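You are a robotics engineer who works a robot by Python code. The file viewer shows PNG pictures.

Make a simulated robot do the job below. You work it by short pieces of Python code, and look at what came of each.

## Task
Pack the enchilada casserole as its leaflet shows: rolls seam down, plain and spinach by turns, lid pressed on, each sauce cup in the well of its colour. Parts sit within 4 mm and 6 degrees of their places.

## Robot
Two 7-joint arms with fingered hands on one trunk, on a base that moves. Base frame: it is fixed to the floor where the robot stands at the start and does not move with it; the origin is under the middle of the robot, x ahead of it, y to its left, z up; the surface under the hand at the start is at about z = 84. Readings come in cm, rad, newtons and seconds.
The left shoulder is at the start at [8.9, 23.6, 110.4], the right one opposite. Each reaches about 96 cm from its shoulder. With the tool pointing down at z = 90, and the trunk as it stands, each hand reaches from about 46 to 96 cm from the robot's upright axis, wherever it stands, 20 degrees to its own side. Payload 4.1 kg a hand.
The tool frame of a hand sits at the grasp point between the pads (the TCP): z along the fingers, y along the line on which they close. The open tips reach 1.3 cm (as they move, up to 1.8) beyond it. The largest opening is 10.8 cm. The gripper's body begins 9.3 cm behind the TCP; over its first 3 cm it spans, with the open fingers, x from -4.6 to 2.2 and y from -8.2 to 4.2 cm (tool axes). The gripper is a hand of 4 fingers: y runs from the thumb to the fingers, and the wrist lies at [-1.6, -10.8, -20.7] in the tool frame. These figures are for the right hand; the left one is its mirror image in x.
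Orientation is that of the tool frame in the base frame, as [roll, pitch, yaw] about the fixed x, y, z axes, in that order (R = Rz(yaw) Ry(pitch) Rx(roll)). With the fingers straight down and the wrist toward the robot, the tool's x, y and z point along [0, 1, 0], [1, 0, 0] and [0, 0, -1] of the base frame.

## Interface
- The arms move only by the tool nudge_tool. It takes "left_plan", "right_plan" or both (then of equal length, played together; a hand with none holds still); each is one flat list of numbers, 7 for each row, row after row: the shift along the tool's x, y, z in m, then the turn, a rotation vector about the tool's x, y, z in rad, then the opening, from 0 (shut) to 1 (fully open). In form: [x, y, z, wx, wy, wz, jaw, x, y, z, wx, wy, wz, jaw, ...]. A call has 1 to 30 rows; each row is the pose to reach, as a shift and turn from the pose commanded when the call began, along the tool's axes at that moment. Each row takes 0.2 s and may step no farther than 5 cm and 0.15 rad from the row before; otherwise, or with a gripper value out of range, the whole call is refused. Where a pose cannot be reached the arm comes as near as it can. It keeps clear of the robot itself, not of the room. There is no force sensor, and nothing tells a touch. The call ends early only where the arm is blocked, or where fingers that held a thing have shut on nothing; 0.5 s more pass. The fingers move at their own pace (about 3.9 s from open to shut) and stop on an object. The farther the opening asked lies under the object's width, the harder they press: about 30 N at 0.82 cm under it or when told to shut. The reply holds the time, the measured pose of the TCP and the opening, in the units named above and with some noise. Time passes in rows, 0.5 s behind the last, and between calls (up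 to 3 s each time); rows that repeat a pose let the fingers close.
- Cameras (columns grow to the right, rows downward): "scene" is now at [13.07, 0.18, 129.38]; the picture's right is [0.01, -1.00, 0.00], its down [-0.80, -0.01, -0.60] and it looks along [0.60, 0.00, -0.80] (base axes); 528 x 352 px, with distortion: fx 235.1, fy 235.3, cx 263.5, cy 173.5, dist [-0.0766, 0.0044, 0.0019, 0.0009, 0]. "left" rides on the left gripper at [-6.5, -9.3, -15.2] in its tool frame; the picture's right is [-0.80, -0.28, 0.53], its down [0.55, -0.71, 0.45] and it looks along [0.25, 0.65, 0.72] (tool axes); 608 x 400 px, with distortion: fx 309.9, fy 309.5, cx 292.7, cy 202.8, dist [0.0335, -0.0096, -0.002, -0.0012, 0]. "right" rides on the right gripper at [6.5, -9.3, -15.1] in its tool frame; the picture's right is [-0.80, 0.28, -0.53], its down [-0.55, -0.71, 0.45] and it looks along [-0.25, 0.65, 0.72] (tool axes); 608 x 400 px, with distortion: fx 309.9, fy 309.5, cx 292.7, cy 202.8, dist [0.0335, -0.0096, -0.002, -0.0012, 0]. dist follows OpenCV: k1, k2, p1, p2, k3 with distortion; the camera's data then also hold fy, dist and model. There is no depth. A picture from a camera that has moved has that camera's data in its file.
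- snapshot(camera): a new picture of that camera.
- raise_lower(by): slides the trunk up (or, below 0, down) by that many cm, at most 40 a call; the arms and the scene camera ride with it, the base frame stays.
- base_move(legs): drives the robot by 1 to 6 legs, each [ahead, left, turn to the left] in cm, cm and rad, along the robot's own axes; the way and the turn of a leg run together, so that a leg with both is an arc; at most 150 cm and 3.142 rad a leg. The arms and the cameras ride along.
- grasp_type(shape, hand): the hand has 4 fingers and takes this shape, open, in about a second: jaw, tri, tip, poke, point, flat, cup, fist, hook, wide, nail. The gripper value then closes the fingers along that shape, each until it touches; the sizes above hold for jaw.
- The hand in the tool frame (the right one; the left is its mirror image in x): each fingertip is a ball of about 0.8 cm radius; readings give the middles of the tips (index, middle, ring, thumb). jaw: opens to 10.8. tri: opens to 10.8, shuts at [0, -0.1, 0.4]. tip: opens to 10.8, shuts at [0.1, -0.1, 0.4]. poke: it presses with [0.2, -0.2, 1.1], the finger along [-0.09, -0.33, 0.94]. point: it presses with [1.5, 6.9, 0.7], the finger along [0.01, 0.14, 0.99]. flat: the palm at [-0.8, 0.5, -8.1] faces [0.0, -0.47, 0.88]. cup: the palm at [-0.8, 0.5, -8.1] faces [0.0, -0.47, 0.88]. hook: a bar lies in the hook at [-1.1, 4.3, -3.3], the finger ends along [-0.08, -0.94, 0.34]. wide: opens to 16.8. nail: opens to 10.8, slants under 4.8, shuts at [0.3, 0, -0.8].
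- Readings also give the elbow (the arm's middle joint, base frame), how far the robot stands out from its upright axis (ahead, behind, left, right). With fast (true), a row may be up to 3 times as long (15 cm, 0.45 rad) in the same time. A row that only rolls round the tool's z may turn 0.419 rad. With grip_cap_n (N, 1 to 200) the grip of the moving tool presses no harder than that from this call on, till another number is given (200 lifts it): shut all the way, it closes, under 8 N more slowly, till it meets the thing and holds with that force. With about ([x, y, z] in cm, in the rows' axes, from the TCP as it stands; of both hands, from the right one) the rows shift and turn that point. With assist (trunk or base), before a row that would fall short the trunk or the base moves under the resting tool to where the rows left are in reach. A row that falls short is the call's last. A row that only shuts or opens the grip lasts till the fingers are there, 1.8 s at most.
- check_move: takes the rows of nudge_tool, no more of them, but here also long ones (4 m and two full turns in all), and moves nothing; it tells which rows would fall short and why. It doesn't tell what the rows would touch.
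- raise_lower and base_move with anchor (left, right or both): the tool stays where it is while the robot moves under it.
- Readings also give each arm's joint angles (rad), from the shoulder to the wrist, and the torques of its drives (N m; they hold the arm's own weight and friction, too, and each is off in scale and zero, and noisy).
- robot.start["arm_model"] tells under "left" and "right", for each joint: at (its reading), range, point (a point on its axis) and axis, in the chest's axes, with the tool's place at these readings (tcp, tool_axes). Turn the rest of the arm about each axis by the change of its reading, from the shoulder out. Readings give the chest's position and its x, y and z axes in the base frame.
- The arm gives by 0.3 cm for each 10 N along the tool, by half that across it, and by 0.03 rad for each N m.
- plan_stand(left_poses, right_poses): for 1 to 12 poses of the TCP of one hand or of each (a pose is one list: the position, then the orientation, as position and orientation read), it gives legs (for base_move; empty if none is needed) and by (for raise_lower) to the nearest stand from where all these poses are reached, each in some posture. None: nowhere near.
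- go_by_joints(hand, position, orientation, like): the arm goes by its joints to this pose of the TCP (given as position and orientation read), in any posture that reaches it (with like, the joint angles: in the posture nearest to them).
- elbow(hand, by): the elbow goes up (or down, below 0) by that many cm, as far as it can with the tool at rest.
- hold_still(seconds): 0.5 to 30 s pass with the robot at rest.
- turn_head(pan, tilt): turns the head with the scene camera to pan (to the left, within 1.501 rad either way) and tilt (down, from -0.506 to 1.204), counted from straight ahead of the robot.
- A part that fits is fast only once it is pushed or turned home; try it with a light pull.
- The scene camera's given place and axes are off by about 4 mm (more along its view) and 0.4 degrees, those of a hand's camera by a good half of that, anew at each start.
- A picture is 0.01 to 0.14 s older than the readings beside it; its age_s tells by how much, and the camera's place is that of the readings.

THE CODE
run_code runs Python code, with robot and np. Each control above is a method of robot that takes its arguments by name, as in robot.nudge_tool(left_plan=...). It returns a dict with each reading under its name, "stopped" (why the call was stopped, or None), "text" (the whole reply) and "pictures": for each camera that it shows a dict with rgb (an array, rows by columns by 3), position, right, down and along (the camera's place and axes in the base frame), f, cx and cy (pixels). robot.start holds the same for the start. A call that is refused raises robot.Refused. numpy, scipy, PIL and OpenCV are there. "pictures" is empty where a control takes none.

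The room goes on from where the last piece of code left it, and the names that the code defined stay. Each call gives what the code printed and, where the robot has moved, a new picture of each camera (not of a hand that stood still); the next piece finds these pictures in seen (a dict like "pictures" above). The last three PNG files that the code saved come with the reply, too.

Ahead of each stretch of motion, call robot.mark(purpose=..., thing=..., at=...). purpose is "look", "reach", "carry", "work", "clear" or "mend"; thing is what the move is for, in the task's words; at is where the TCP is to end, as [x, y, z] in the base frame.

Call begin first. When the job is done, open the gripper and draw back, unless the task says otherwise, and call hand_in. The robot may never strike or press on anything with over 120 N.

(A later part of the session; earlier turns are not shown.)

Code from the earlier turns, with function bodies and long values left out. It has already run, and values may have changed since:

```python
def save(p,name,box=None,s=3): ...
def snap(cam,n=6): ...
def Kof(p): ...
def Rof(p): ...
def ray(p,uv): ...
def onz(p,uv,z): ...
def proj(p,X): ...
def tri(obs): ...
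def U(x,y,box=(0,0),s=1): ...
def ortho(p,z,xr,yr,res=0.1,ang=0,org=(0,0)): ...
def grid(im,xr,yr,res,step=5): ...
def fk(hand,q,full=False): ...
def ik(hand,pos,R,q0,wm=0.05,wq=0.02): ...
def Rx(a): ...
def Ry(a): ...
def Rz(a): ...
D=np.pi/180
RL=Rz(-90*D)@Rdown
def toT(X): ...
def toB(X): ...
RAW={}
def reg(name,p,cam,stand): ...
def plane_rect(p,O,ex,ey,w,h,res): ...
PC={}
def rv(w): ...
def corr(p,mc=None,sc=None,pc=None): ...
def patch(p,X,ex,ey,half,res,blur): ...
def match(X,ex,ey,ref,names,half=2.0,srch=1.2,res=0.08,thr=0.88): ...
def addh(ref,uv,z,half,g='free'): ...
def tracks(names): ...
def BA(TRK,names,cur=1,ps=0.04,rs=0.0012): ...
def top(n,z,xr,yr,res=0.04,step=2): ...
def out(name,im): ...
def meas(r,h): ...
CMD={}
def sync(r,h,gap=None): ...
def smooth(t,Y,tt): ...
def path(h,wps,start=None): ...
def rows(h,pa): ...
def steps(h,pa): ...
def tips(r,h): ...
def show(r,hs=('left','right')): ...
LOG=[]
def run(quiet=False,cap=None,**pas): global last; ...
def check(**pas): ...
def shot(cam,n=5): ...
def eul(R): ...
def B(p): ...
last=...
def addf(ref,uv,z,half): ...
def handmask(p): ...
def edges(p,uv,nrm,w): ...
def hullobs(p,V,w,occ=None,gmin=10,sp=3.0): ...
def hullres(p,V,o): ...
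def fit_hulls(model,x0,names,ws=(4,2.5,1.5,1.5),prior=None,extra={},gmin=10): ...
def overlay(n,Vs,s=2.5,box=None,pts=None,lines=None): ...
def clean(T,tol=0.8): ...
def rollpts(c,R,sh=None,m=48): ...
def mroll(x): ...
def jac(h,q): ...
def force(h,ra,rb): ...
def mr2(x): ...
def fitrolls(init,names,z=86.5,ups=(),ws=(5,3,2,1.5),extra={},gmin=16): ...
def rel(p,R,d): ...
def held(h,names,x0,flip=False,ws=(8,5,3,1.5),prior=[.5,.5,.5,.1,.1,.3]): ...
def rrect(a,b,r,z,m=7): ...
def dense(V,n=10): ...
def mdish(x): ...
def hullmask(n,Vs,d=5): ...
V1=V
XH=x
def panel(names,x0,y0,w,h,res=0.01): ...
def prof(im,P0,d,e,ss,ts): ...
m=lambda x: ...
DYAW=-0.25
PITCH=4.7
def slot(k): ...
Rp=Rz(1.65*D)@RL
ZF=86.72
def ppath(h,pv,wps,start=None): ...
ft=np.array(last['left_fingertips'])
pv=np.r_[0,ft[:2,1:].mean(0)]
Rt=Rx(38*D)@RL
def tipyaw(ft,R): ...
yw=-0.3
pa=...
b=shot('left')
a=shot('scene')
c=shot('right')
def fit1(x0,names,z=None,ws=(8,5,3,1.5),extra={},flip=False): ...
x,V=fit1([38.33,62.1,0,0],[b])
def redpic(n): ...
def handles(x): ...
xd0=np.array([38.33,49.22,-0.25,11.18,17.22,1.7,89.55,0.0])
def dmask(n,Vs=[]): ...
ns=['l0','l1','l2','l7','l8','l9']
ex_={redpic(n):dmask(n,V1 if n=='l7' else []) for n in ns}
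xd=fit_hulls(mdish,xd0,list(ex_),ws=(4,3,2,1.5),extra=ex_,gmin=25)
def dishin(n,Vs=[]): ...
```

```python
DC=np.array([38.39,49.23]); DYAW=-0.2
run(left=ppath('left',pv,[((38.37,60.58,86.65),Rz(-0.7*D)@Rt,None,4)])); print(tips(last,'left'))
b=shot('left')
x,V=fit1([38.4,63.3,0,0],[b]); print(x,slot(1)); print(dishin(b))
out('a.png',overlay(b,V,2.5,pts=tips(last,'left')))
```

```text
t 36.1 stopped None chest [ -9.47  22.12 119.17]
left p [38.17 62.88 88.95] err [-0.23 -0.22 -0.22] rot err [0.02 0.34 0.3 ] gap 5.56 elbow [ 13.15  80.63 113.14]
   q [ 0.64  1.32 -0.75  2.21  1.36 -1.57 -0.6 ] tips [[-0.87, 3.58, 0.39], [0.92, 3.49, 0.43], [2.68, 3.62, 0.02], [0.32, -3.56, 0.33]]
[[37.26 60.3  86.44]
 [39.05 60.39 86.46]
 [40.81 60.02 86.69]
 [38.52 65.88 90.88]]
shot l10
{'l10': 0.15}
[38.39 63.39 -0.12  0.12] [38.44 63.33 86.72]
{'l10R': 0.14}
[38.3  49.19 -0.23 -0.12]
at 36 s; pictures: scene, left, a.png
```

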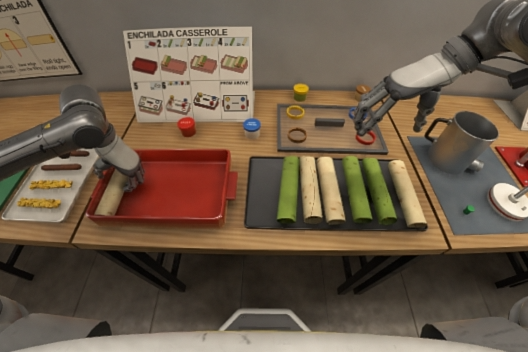

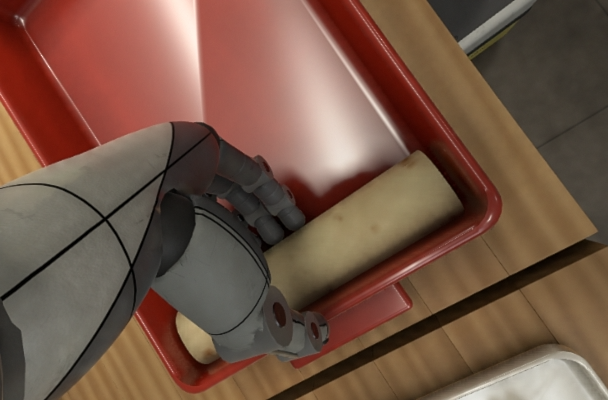

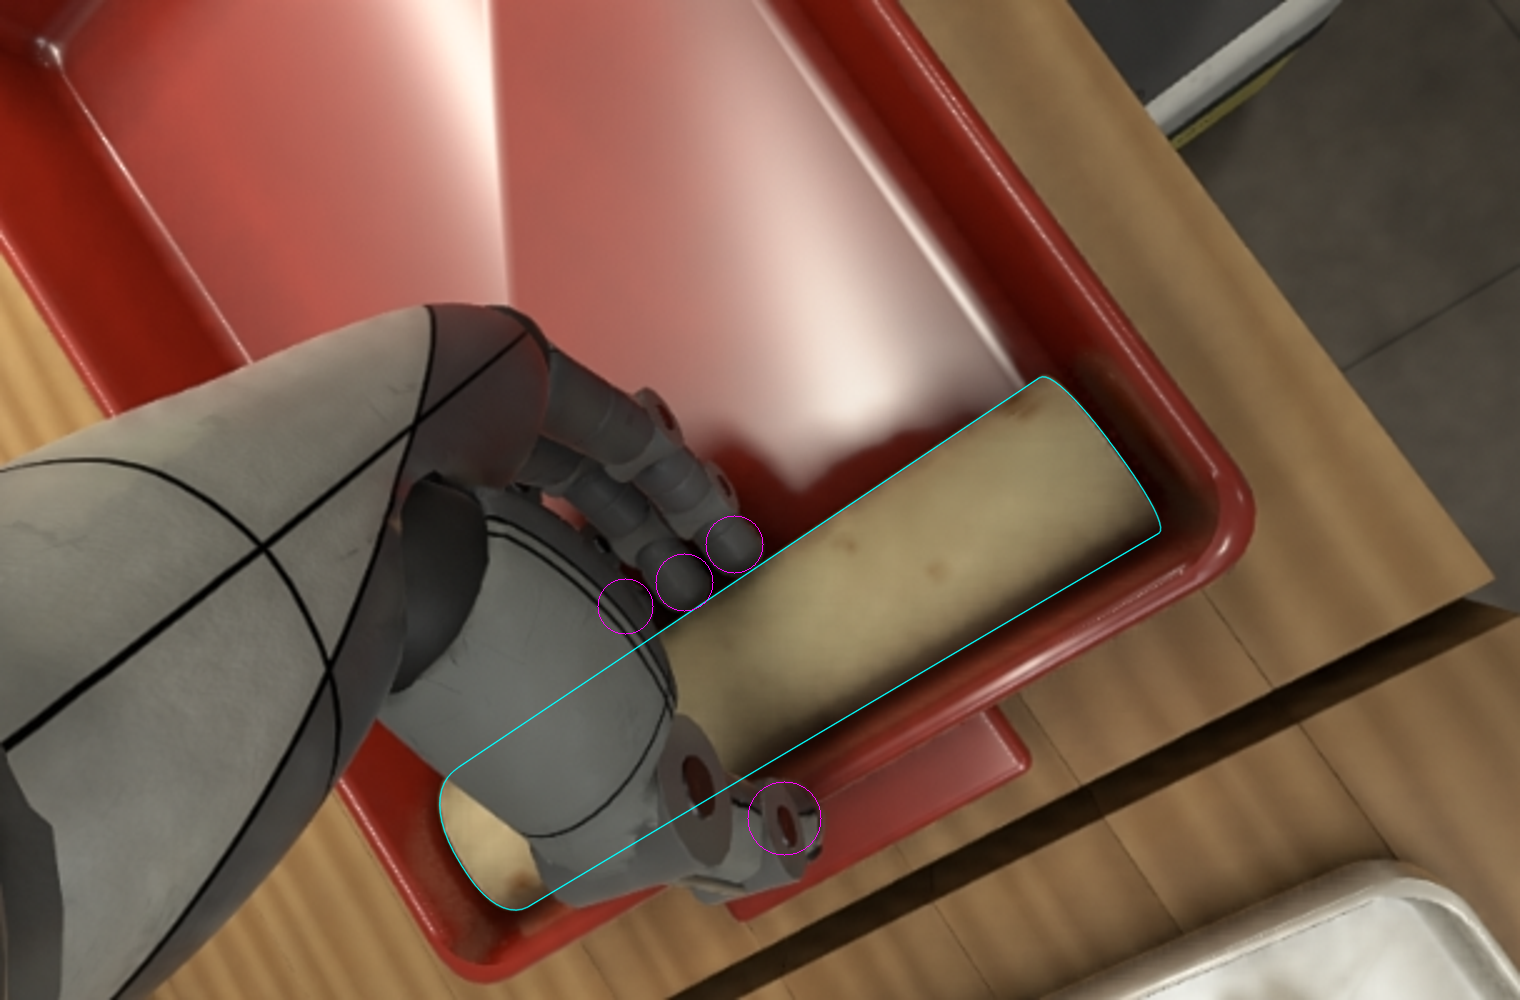

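```python
PVL=np.array([0,3.53,0.4])
R2=np.array([38.09,15.71,86.63]); Y2=Rz(-6.5*D)
robot.mark(purpose='reach',thing='spinach roll',at=B((37.8,18.5,86.5)))
pA=rel(R2,Y2,[-0.4,-2.8,0])
pa=ppath('left',PVL,[((38.3,59.3,87.3),None,None,2),((38.2,54,93),Rx(33*D)@RL,None,3),((37.8,30,96),Rz(-3*D)@Rx(0*D)@RL,None,6),(np.r_[pA[:2],92.5],Y2@Rx(-20*D)@RL,None,7)])
print(steps('left',pa)); print(np.array([p+R@[0.3,-3.5,0.3] for p,R,g in pa])[-8:])
run(left=pa); print(tips(last,'left'))
b=shot('left');a=shot('scene')
m=lambda x:[rollpts(np.r_[x[:2],86.63],Rz(x[2]*D)@Rx(x[3]*D))]
x=fit_hulls(m,[38.09,15.71,-7.65,-25],[b],prior=np.array([.1,.1,.1,.05])); print(x)
out('a.png',overlay(b,m(x),2.5,pts=tips(last,'left')))
out('b.png',overlay(a,[rollpts(slot(1),Rz(DYAW*D))],5,(60,80,360,240),pts=tips(last,'left')))
```

```text
(18, np.float64(4.49), 0.117)
[[38.47 37.   96.1 ]
 [38.48 33.84 95.45]
 [38.48 30.55 94.52]
 [38.47 27.35 93.44]
 [38.46 24.44 92.34]
 [38.45 22.02 91.35]
 [38.43 20.32 90.59]
 [38.43 19.54 90.19]]
t 40.2 stopped None chest [ -9.59  21.93 119.06]
left p [37.77 16.14 91.41] err [ 0.   -0.26 -0.26] rot err [ 0.03 -0.    0.09] gap 5.52 elbow [24.78 61.28 96.17]
   q [ 0.71  0.57 -0.76  2.14  1.38 -1.08 -0.37] tips [[-0.87, 3.58, 0.39], [0.92, 3.49, 0.43], [2.68, 3.62, 0.02], [0.32, -3.56, 0.33]]
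[[36.51 12.76 92.27]
 [38.3  12.63 92.2 ]
 [40.05 12.45 92.63]
 [38.45 19.32 89.88]]
shot l11
shot sc9
{'l11': 0.08}
[ 38.    15.86  -7.66 -25.1 ]
at 40 s; pictures: scene, left, a.png, b.png
```

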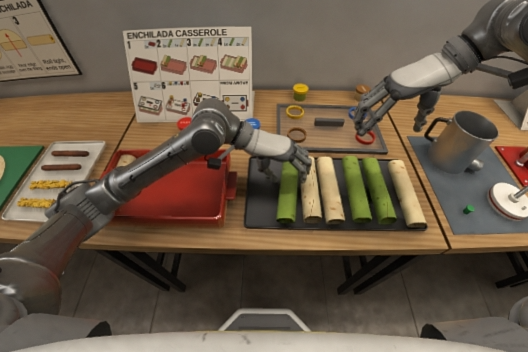

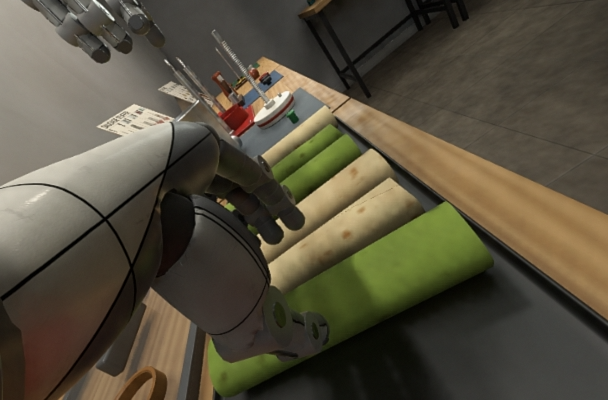

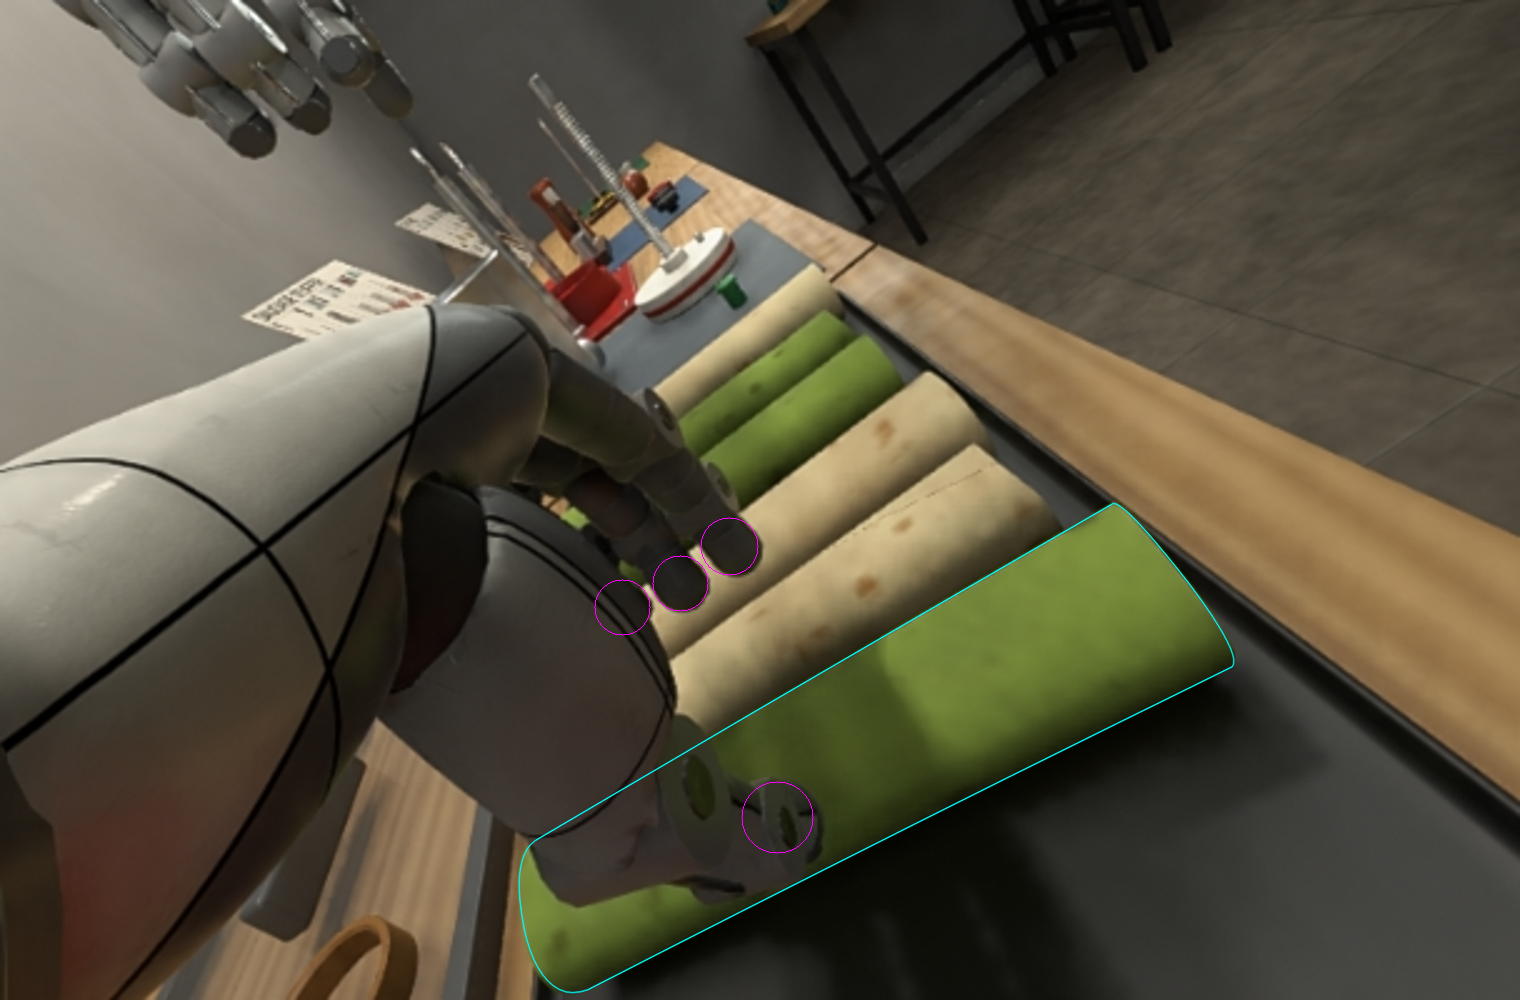

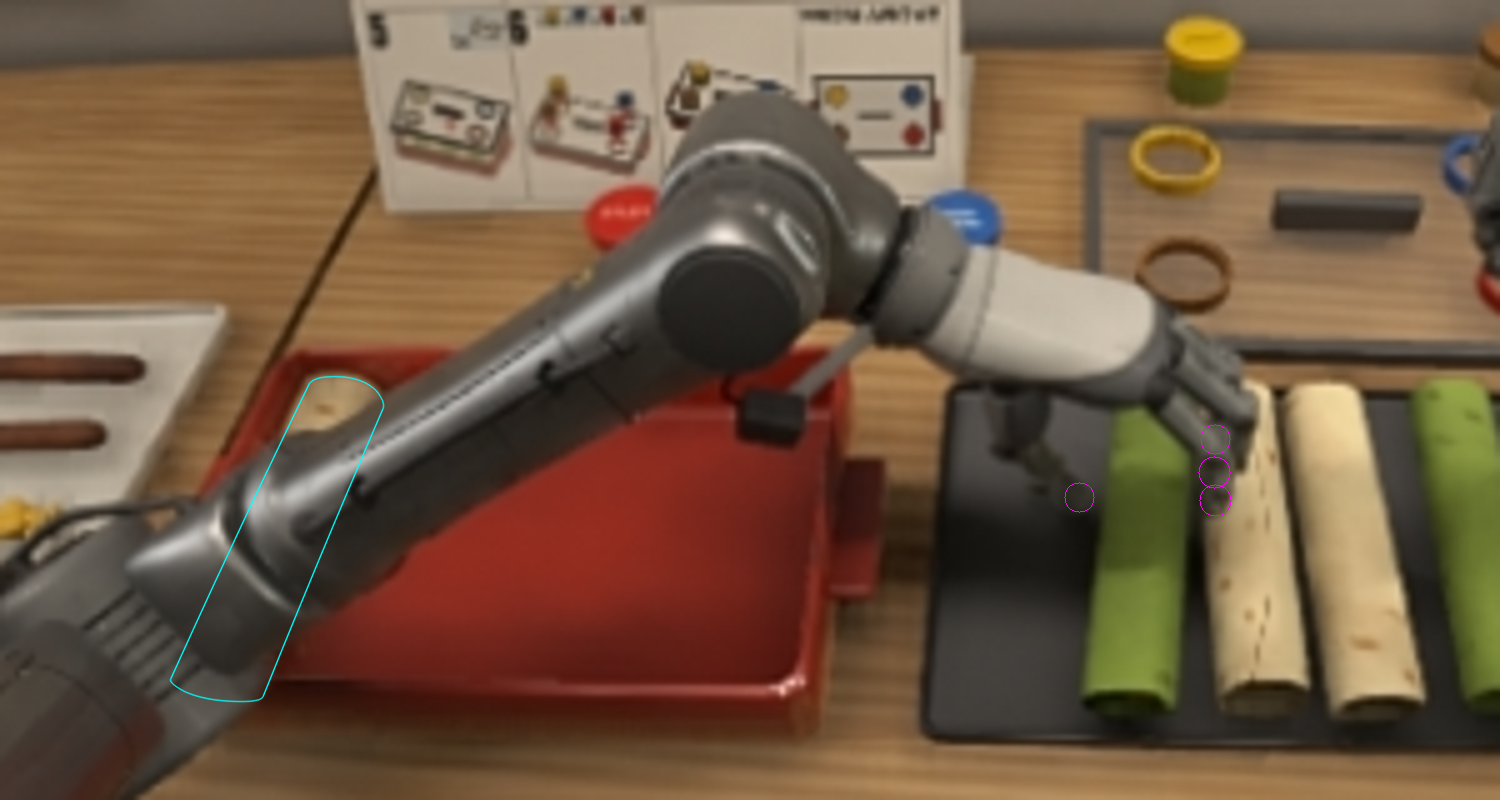

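```python
r=robot.elbow(hand='left',by=14); last=r; LOG.append(r); show(r,['left']); print(r['text'][-200:])
a=shot('scene'); print(dishin(a)); print(tips(last,'left'))
out('b.png',overlay(a,[rollpts(slot(1),Rz(DYAW*D))]+mdish(xd),5,(60,80,360,240),pts=tips(last,'left')))
print('rod top',tri([(corr('l11'),U(535,78,s=2.5)),(corr('l11'),U(535,78,s=2.5)+[0,1])])[0] if 0 else '')
base=tri([(corr('l11'),U(676,260,s=2.5)),(corr('sc2'),U(1540,597,s=3))]); print(base)
d=ray(corr('l11'),U(535,78,s=2.5))[0]; p=corr('l11')['position']; print(p+d*(base[0][1]-p[1])/d[1])
print('pot handle',tri([(corr('l3'),U(305,160,s=2.5)),(corr('sc2'),U(1345,362,s=3))]),tri([(corr('l3'),U(300,190,s=2.5)),(corr('sc2'),U(1312,362,s=3))]))
```

```text
t 41.2 stopped None chest [ -9.55  21.93 119.04]
left p [37.79 16.1  91.44] err [ 0.03 -0.31 -0.23] rot err [ 0.01 -0.12  0.14] gap 5.52 elbow [ 30.12  65.67 109.42]
   q [ 1.06  0.81 -1.2   2.16  1.49 -0.61 -0.28] tips [[-0.87, 3.58, 0.39], [0.92, 3.49, 0.43], [2.68, 3.62, 0.02], [0.32, -3.56, 0.33]]
1]
stands out: [55.8, 28.9, 50.2, 66.1]
chest position: [-1.47, 23.87, 119.04]
chest axes: [[0.9396, -0.3423, -0.0039], [0.3423, 0.9396, 0.0012], [0.0032, -0.0024, 1.0]]
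head pan, tilt: [0.009, 0.918]
shot sc10
{'sc10R': 0.2}
[38.55 49.61 -0.39  0.09]
[[36.54 12.72 92.29]
 [38.33 12.59 92.23]
 [40.08 12.41 92.66]
 [38.47 19.27 89.91]]
rod top 
(array([ 33.73, -47.28,  87.41]), [array([-0.1,  0. ]), array([-0.,  0.])])
[ 33.67 -47.28 106.45]
pot handle (array([ 54.25, -30.65,  97.09]), [array([-0.7, -0.1]), array([-0. ,  0.4])]) (array([ 55.08, -27.9 ,  96.53]), [array([0.7, 0. ]), array([ 0. , -0.4])])
at 41 s; pictures: scene, b.png
```

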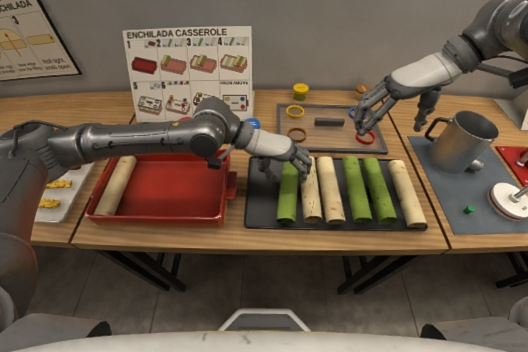

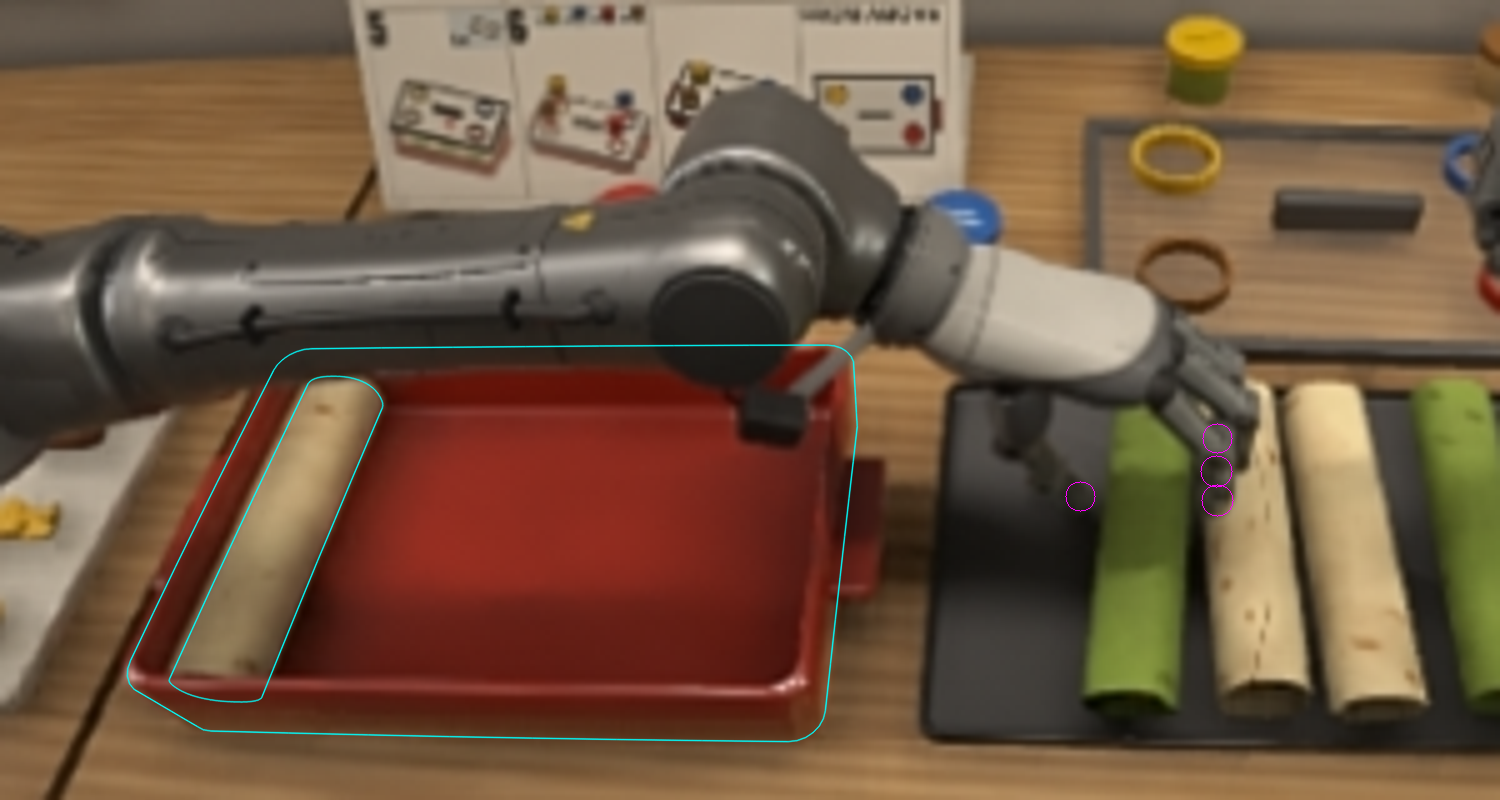

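```python
R2=np.array([38.0,15.86,0]); off=np.array([0,0.28,0.2])
pa=ppath('left',PVL,[(rel(R2,Y2,[-0.4,-2.8,88.3])+off,None,None,4),(rel(R2,Y2,[-0.3,-1.7,87.55])+off,Rz(-5*D)@Rx(-14*D)@RL,None,3),(rel(R2,Y2,[-0.5,-0.6,86.1])+off,Rz(-3*D)@RL,None,4)])
print(np.array([p+R@[0.3,-3.55,0.3] for p,R,g in pa])-off)
run(left=pa); print(tips(last,'left'))
b=shot('left')
x,V=fit1([38.2,18.3,-4,0],[b],z=86.5); print(x)
out('a.png',overlay(b,V,2.5,pts=tips(last,'left')))
c=shot('right'); out('b.png',overlay(c,V,7,(160,80,340,260)))
```

```text
[[38.4  19.34 89.14]
 [38.37 19.43 87.92]
 [38.35 19.57 86.72]
 [38.34 19.73 85.97]
 [38.37 20.06 85.79]
 [38.42 20.57 85.85]
 [38.41 21.05 85.93]
 [38.35 21.49 85.98]
 [38.25 21.92 86.06]
 [38.16 22.24 86.15]
 [38.11 22.38 86.2 ]]
t 44.4 stopped None chest [ -9.5   21.97 119.25]
left p [37.62 18.99 86.73] err [ 0.   -0.13  0.03] rot err [ 0.03 -0.12  0.25] gap 5.59 elbow [ 31.55  63.11 110.32]
   q [ 1.13  0.75 -1.34  2.17  1.22 -0.86  0.01] tips [[-0.87, 3.58, 0.39], [0.92, 3.49, 0.43], [2.68, 3.62, 0.02], [0.32, -3.56, 0.33]]
[[36.58 15.46 86.34]
 [38.38 15.46 86.3 ]
 [40.13 15.25 86.71]
 [38.11 22.53 86.4 ]]
shot l12
{'l12': 0.07}
[38.43 18.45 -5.39 -4.63]
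shot r9
at 44 s; pictures: scene, left, a.png, b.png
```

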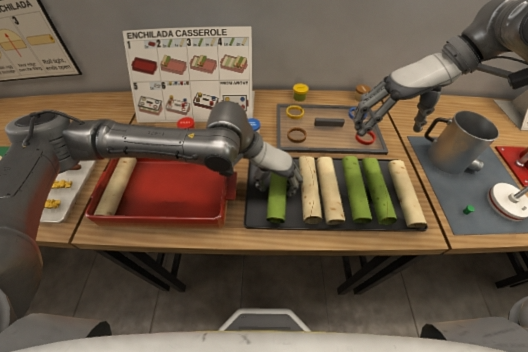

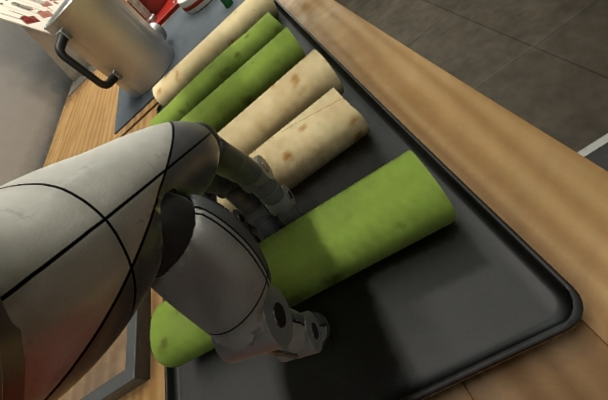

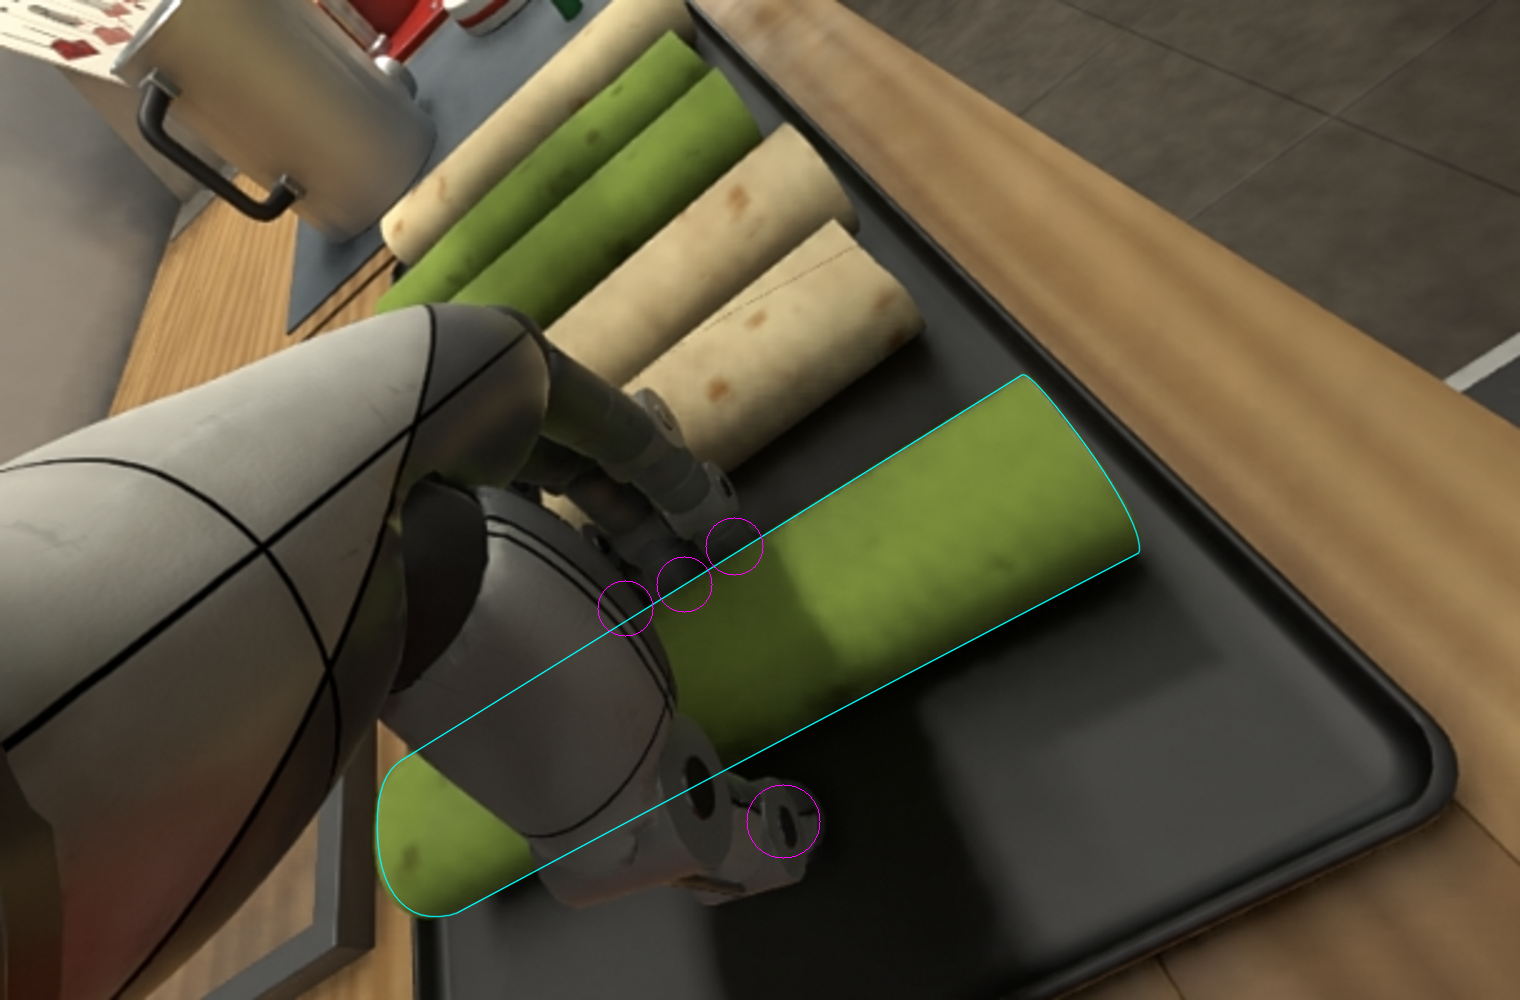

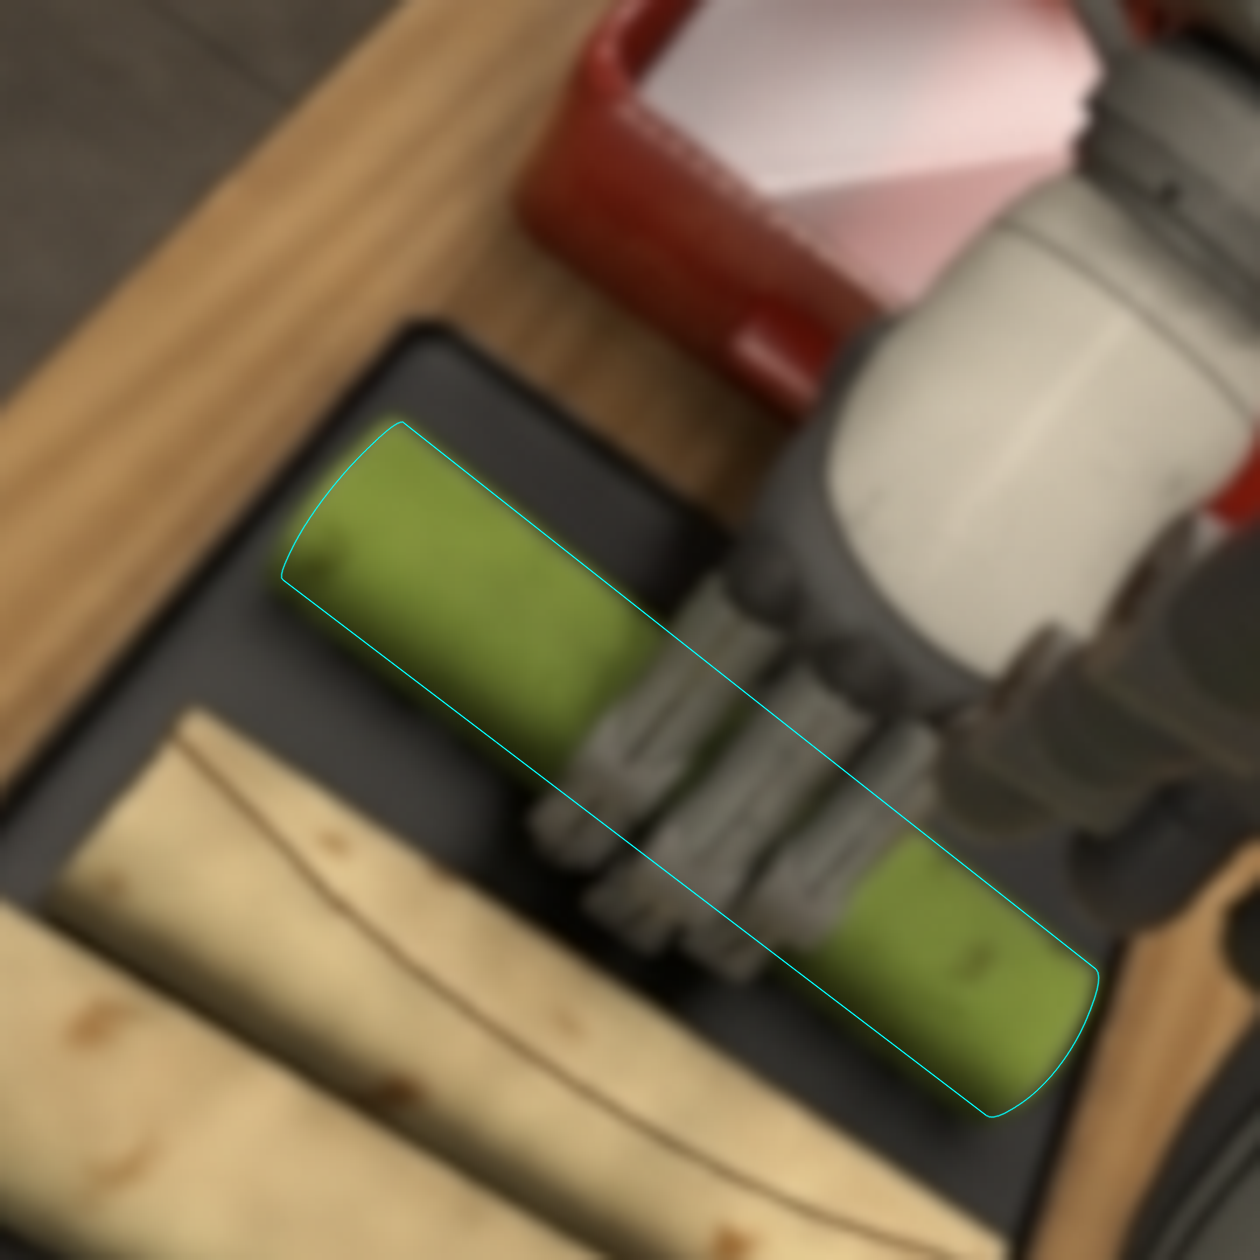

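```python
p0=CMD['left'][0]+[0.15,0,-0.2]
run(left=path('left',[(p0,None,None,1),(None,None,0,1)]),cap=10)
assert 3.8<last['left_finger_gap']<4.6
robot.mark(purpose='carry',thing='spinach roll',at=B((37.9,55.8,86.6)))
pa=path('left',[(p0+[0,0.3,2.0],None,None,3),(p0+[-0.0,3.5,7.0],None,None,3),((37.9,36,95),None,None,5),((37.9,55.5,92.8),Rp,None,7)])
run(left=pa)
b=shot('left'); x,V=held('left',[b],XH); print(x,V[0].mean(0)); print(dishin(b,V))
out('a.png',overlay(b,V+[rollpts(slot(1),Rz(DYAW*D))],2.5,pts=tips(last,'left')))
```

```text
t 46.1 stopped None chest [ -9.49  21.97 119.25]
left p [37.62 19.11 86.37] err [-0.15 -0.02 -0.13] rot err [ 0.03 -0.12  0.25] gap 4.23 elbow [ 31.74  63.17 110.32]
   q [ 1.13  0.75 -1.34  2.16  1.22 -0.86  0.01] tips [[-0.82, 2.77, 0.37], [1.01, 2.77, 0.41], [2.81, 2.92, 0.01], [0.2, -2.97, 0.35]]
t 50.9 stopped None chest [ -9.63  22.17 119.17]
left p [37.9  55.36 92.49] err [ 0.   -0.14 -0.31] rot err [-0.21  0.05  0.19] gap 4.11 elbow [ 10.35  81.99 124.22]
   q [ 0.93  1.59 -1.07  2.14  2.12 -0.92 -1.  ] tips [[-0.82, 2.77, 0.37], [1.01, 2.77, 0.41], [2.81, 2.92, 0.01], [0.2, -2.97, 0.35]]
shot l13
{'l13': 0.09}
[ 0.6   0.    0.04 -1.14  0.47 -0.39] [38.5  55.38 92.53]
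{'l13R': 0.06}
[38.34 48.73 -0.19 -0.02]
at 51 s; pictures: scene, left, a.png
```

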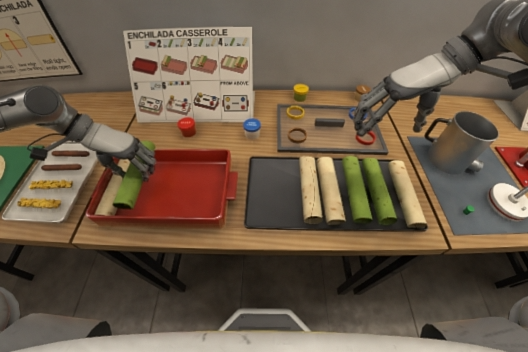

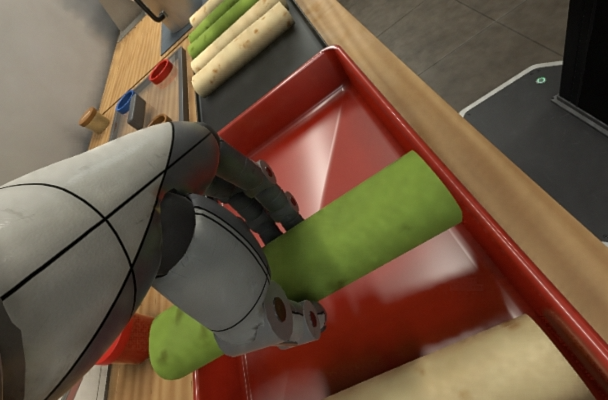

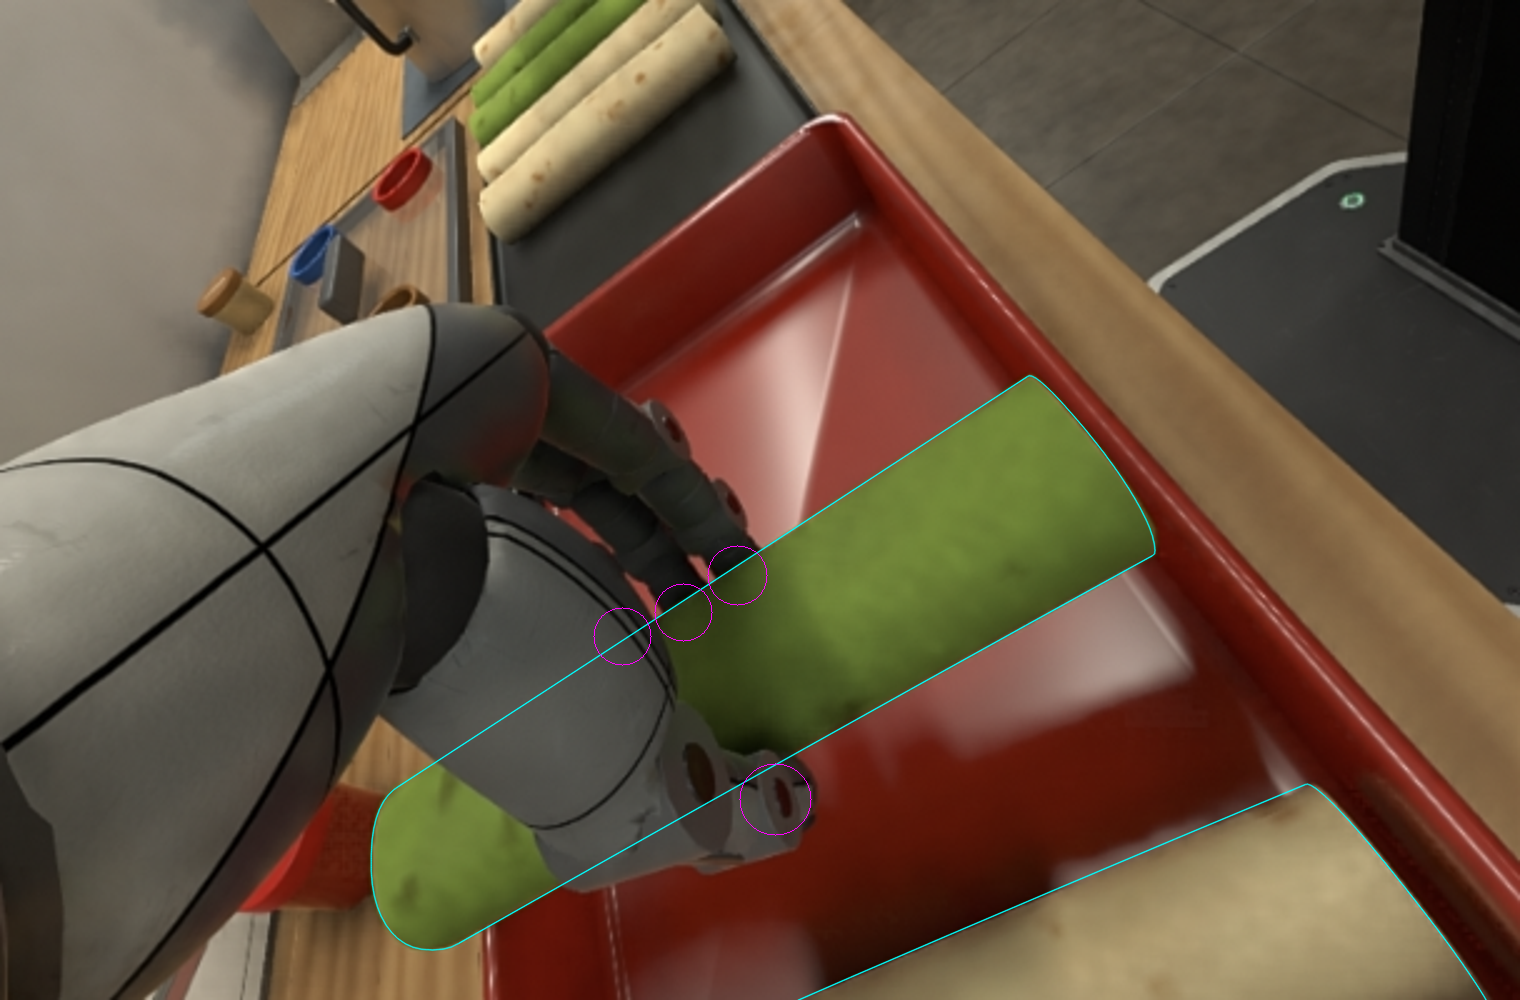

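```python
def setdown_left(k,ucmd,zcmd,Rset,vset,upush=38.33):
    run(left=path('left',[((ucmd,vset-0.1,89.2),Rset,None,3),((ucmd,vset,zcmd),None,None,4),(None,None,5.5,1)]))
    s=slot(k); robot.mark(purpose='work',thing='spinach roll' if k%2==0 else 'plain roll',at=B((38.3,s[1]+0.1,88.8)))
    Rt=Rz(-0.6*D)@Rx(32*D)@RL
    run(left=ppath('left',PVL,[((upush-0.1*np.sign(upush-ucmd),vset-3.4,86.65),Rz(-.3*D)@Rx(24*D)@RL,None,4),((upush,vset-2.6,86.65),Rt,None,2),((upush,s[1]-2.8-0.6,86.65),None,None,5)]))
    b=shot('left'); x,V=fit1([s[0],s[1]-0.6,0,0],[b]); print(x,s); print(dishin(b))
    out('a.png',overlay(b,V+[rollpts(slot(j),Rz(DYAW*D)) for j in range(1,k)],2.5,pts=tips(last,'left')))
    return x
x=setdown_left(2,37.85,86.65,Rz(0.8*D)@RL,55.8)
```

```text
t 53.5 stopped None chest [ -9.64  22.16 119.13]
left p [37.83 55.79 86.55] err [-0.02 -0.01 -0.1 ] rot err [-0.21  0.23 -0.22] gap 5.39 elbow [ 11.6   81.98 121.43]
   q [ 0.87  1.52 -1.15  2.09  2.06 -0.85 -1.08] tips [[-1.01, 3.41, 0.39], [1.01, 3.55, 0.42], [2.8, 3.66, 0.09], [0.26, -3.57, 0.37]]
t 56.0 stopped None chest [ -9.63  22.13 119.13]
left p [38.12 57.79 88.73] err [-0.24 -0.22 -0.13] rot err [-0.11 -0.17  0.2 ] gap 5.43 elbow [ 16.36  79.99 121.74]
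   q [ 1.07  1.42 -1.3   2.26  1.46 -1.22 -0.49] tips [[-0.93, 3.51, 0.4], [1.01, 3.55, 0.42], [2.8, 3.66, 0.09], [0.26, -3.57, 0.37]]
shot l14
{'l14': 0.19}
[38.49 58.09 -3.44 -0.74] [38.42 58.63 86.72]
{'l14R': 0.16}
[38.29 49.17 -0.26 -0.13]
at 56 s; pictures: scene, left, a.png
```

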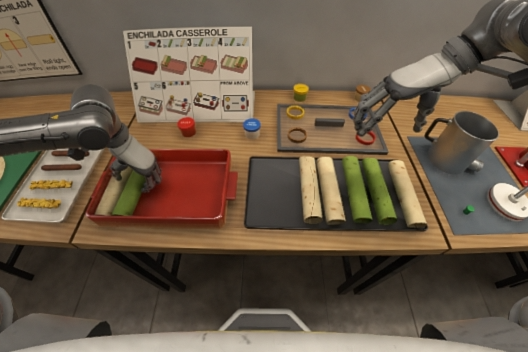

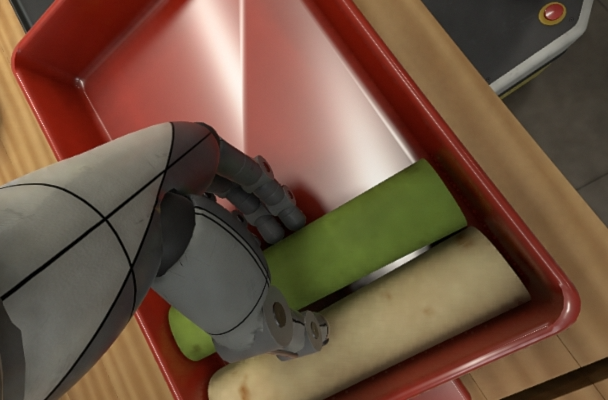

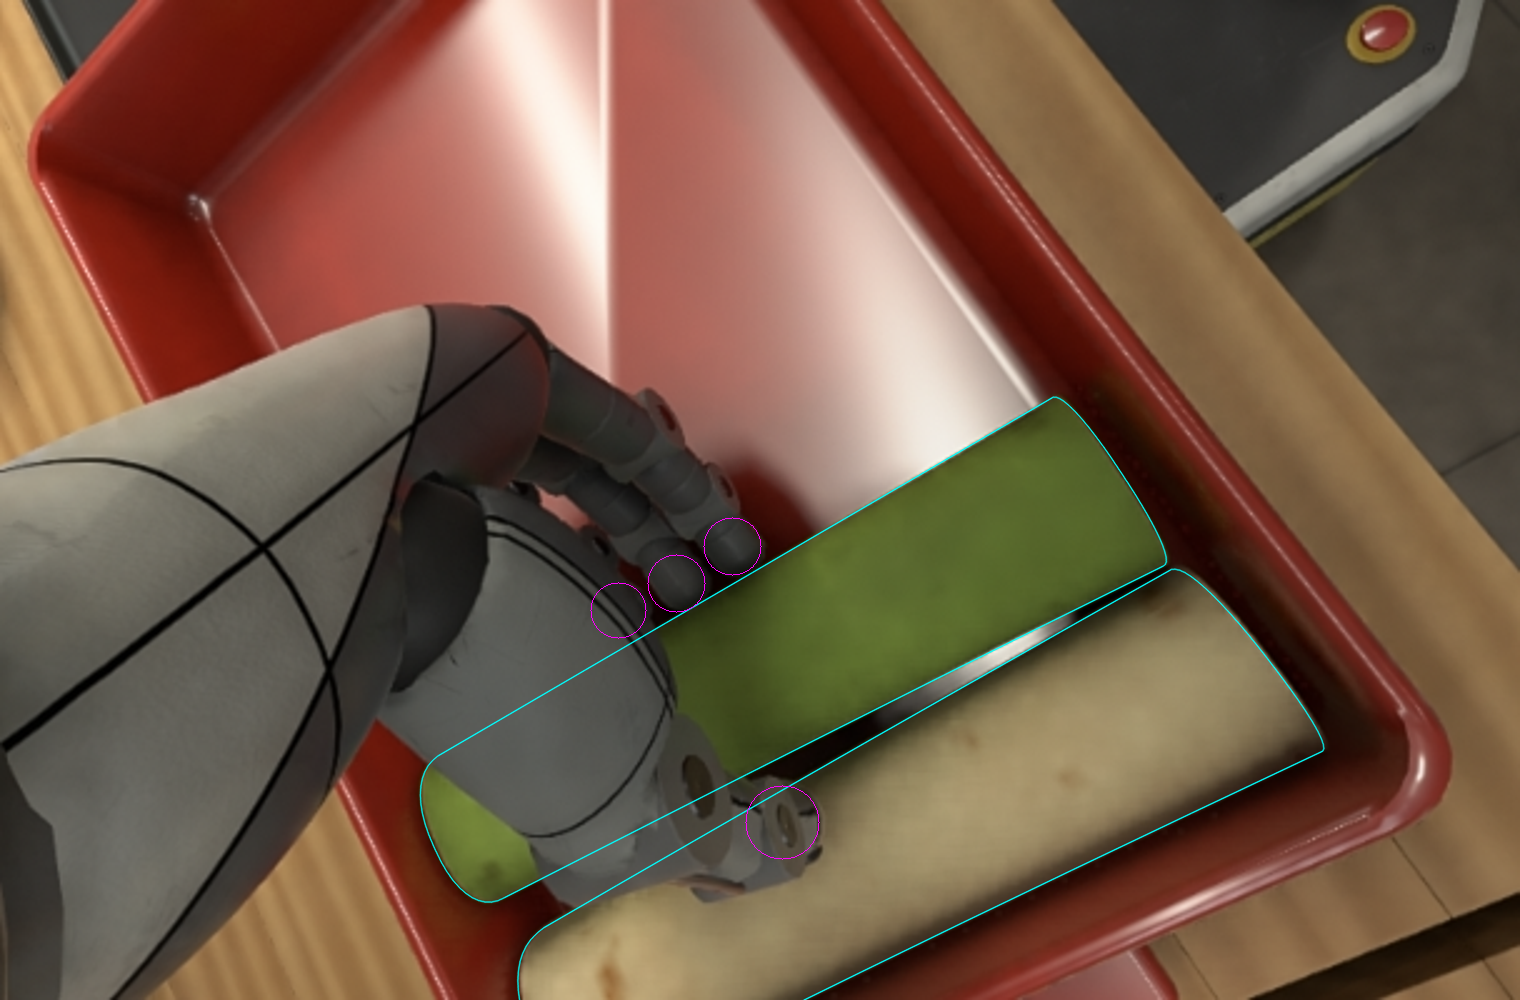

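```python
def adjust(h,pv,d,dyaw,n=3):
    p,R,g=CMD[h]; pp=p+R@pv
    return run(**{h:ppath(h,pv,[(pp+d,Rz(dyaw*D)@R,None,n)])})
adjust('left',PVL,[-0.05,0.46,0],3.4)
def measure(n,ks,init=None,extra={}):
    init=[np.r_[slot(k)[:2],0] for k in ks] if init is None else init
    dd=dishin(n); x,V=fitrolls(init,[n],z=ZF+dd[3],extra=extra,gmin=12)
    print('dish',dd)
    for k,xx in zip(ks,x):
        d=(np.r_[xx[:2]-dd[:2],0]@Rz(dd[2]*D))[:2]-[0,(4-k)*PITCH]; print('slot',k,'abs',xx,'off',d,'yaw %.1f'%(xx[2]-dd[2]))
    return x,V
b=shot('left'); x,V=measure(b,[1,2])
out('a.png',overlay(b,V,2.5,pts=tips(last,'left')))
```

```text
t 57.0 stopped None chest [ -9.63  22.12 119.13]
left p [38.05 58.25 88.69] err [-0.09 -0.22 -0.17] rot err [-0.23  0.05 -0.16] gap 5.45 elbow [ 15.79  80.01 121.84]
   q [ 1.06  1.43 -1.29  2.26  1.47 -1.21 -0.45] tips [[-0.93, 3.51, 0.4], [0.98, 3.57, 0.47], [2.8, 3.66, 0.09], [0.26, -3.57, 0.37]]
shot l15
{'l15R': 0.25}
{'l15': 0.19}
dish [38.36 49.11 -0.32 -0.02]
slot 1 abs [38.45 63.35 -0.18] off [0.01 0.14] yaw 0.1
slot 2 abs [38.56 58.54 -1.34] off [0.15 0.03] yaw -1.0
at 57 s; pictures: scene, left, a.png
```

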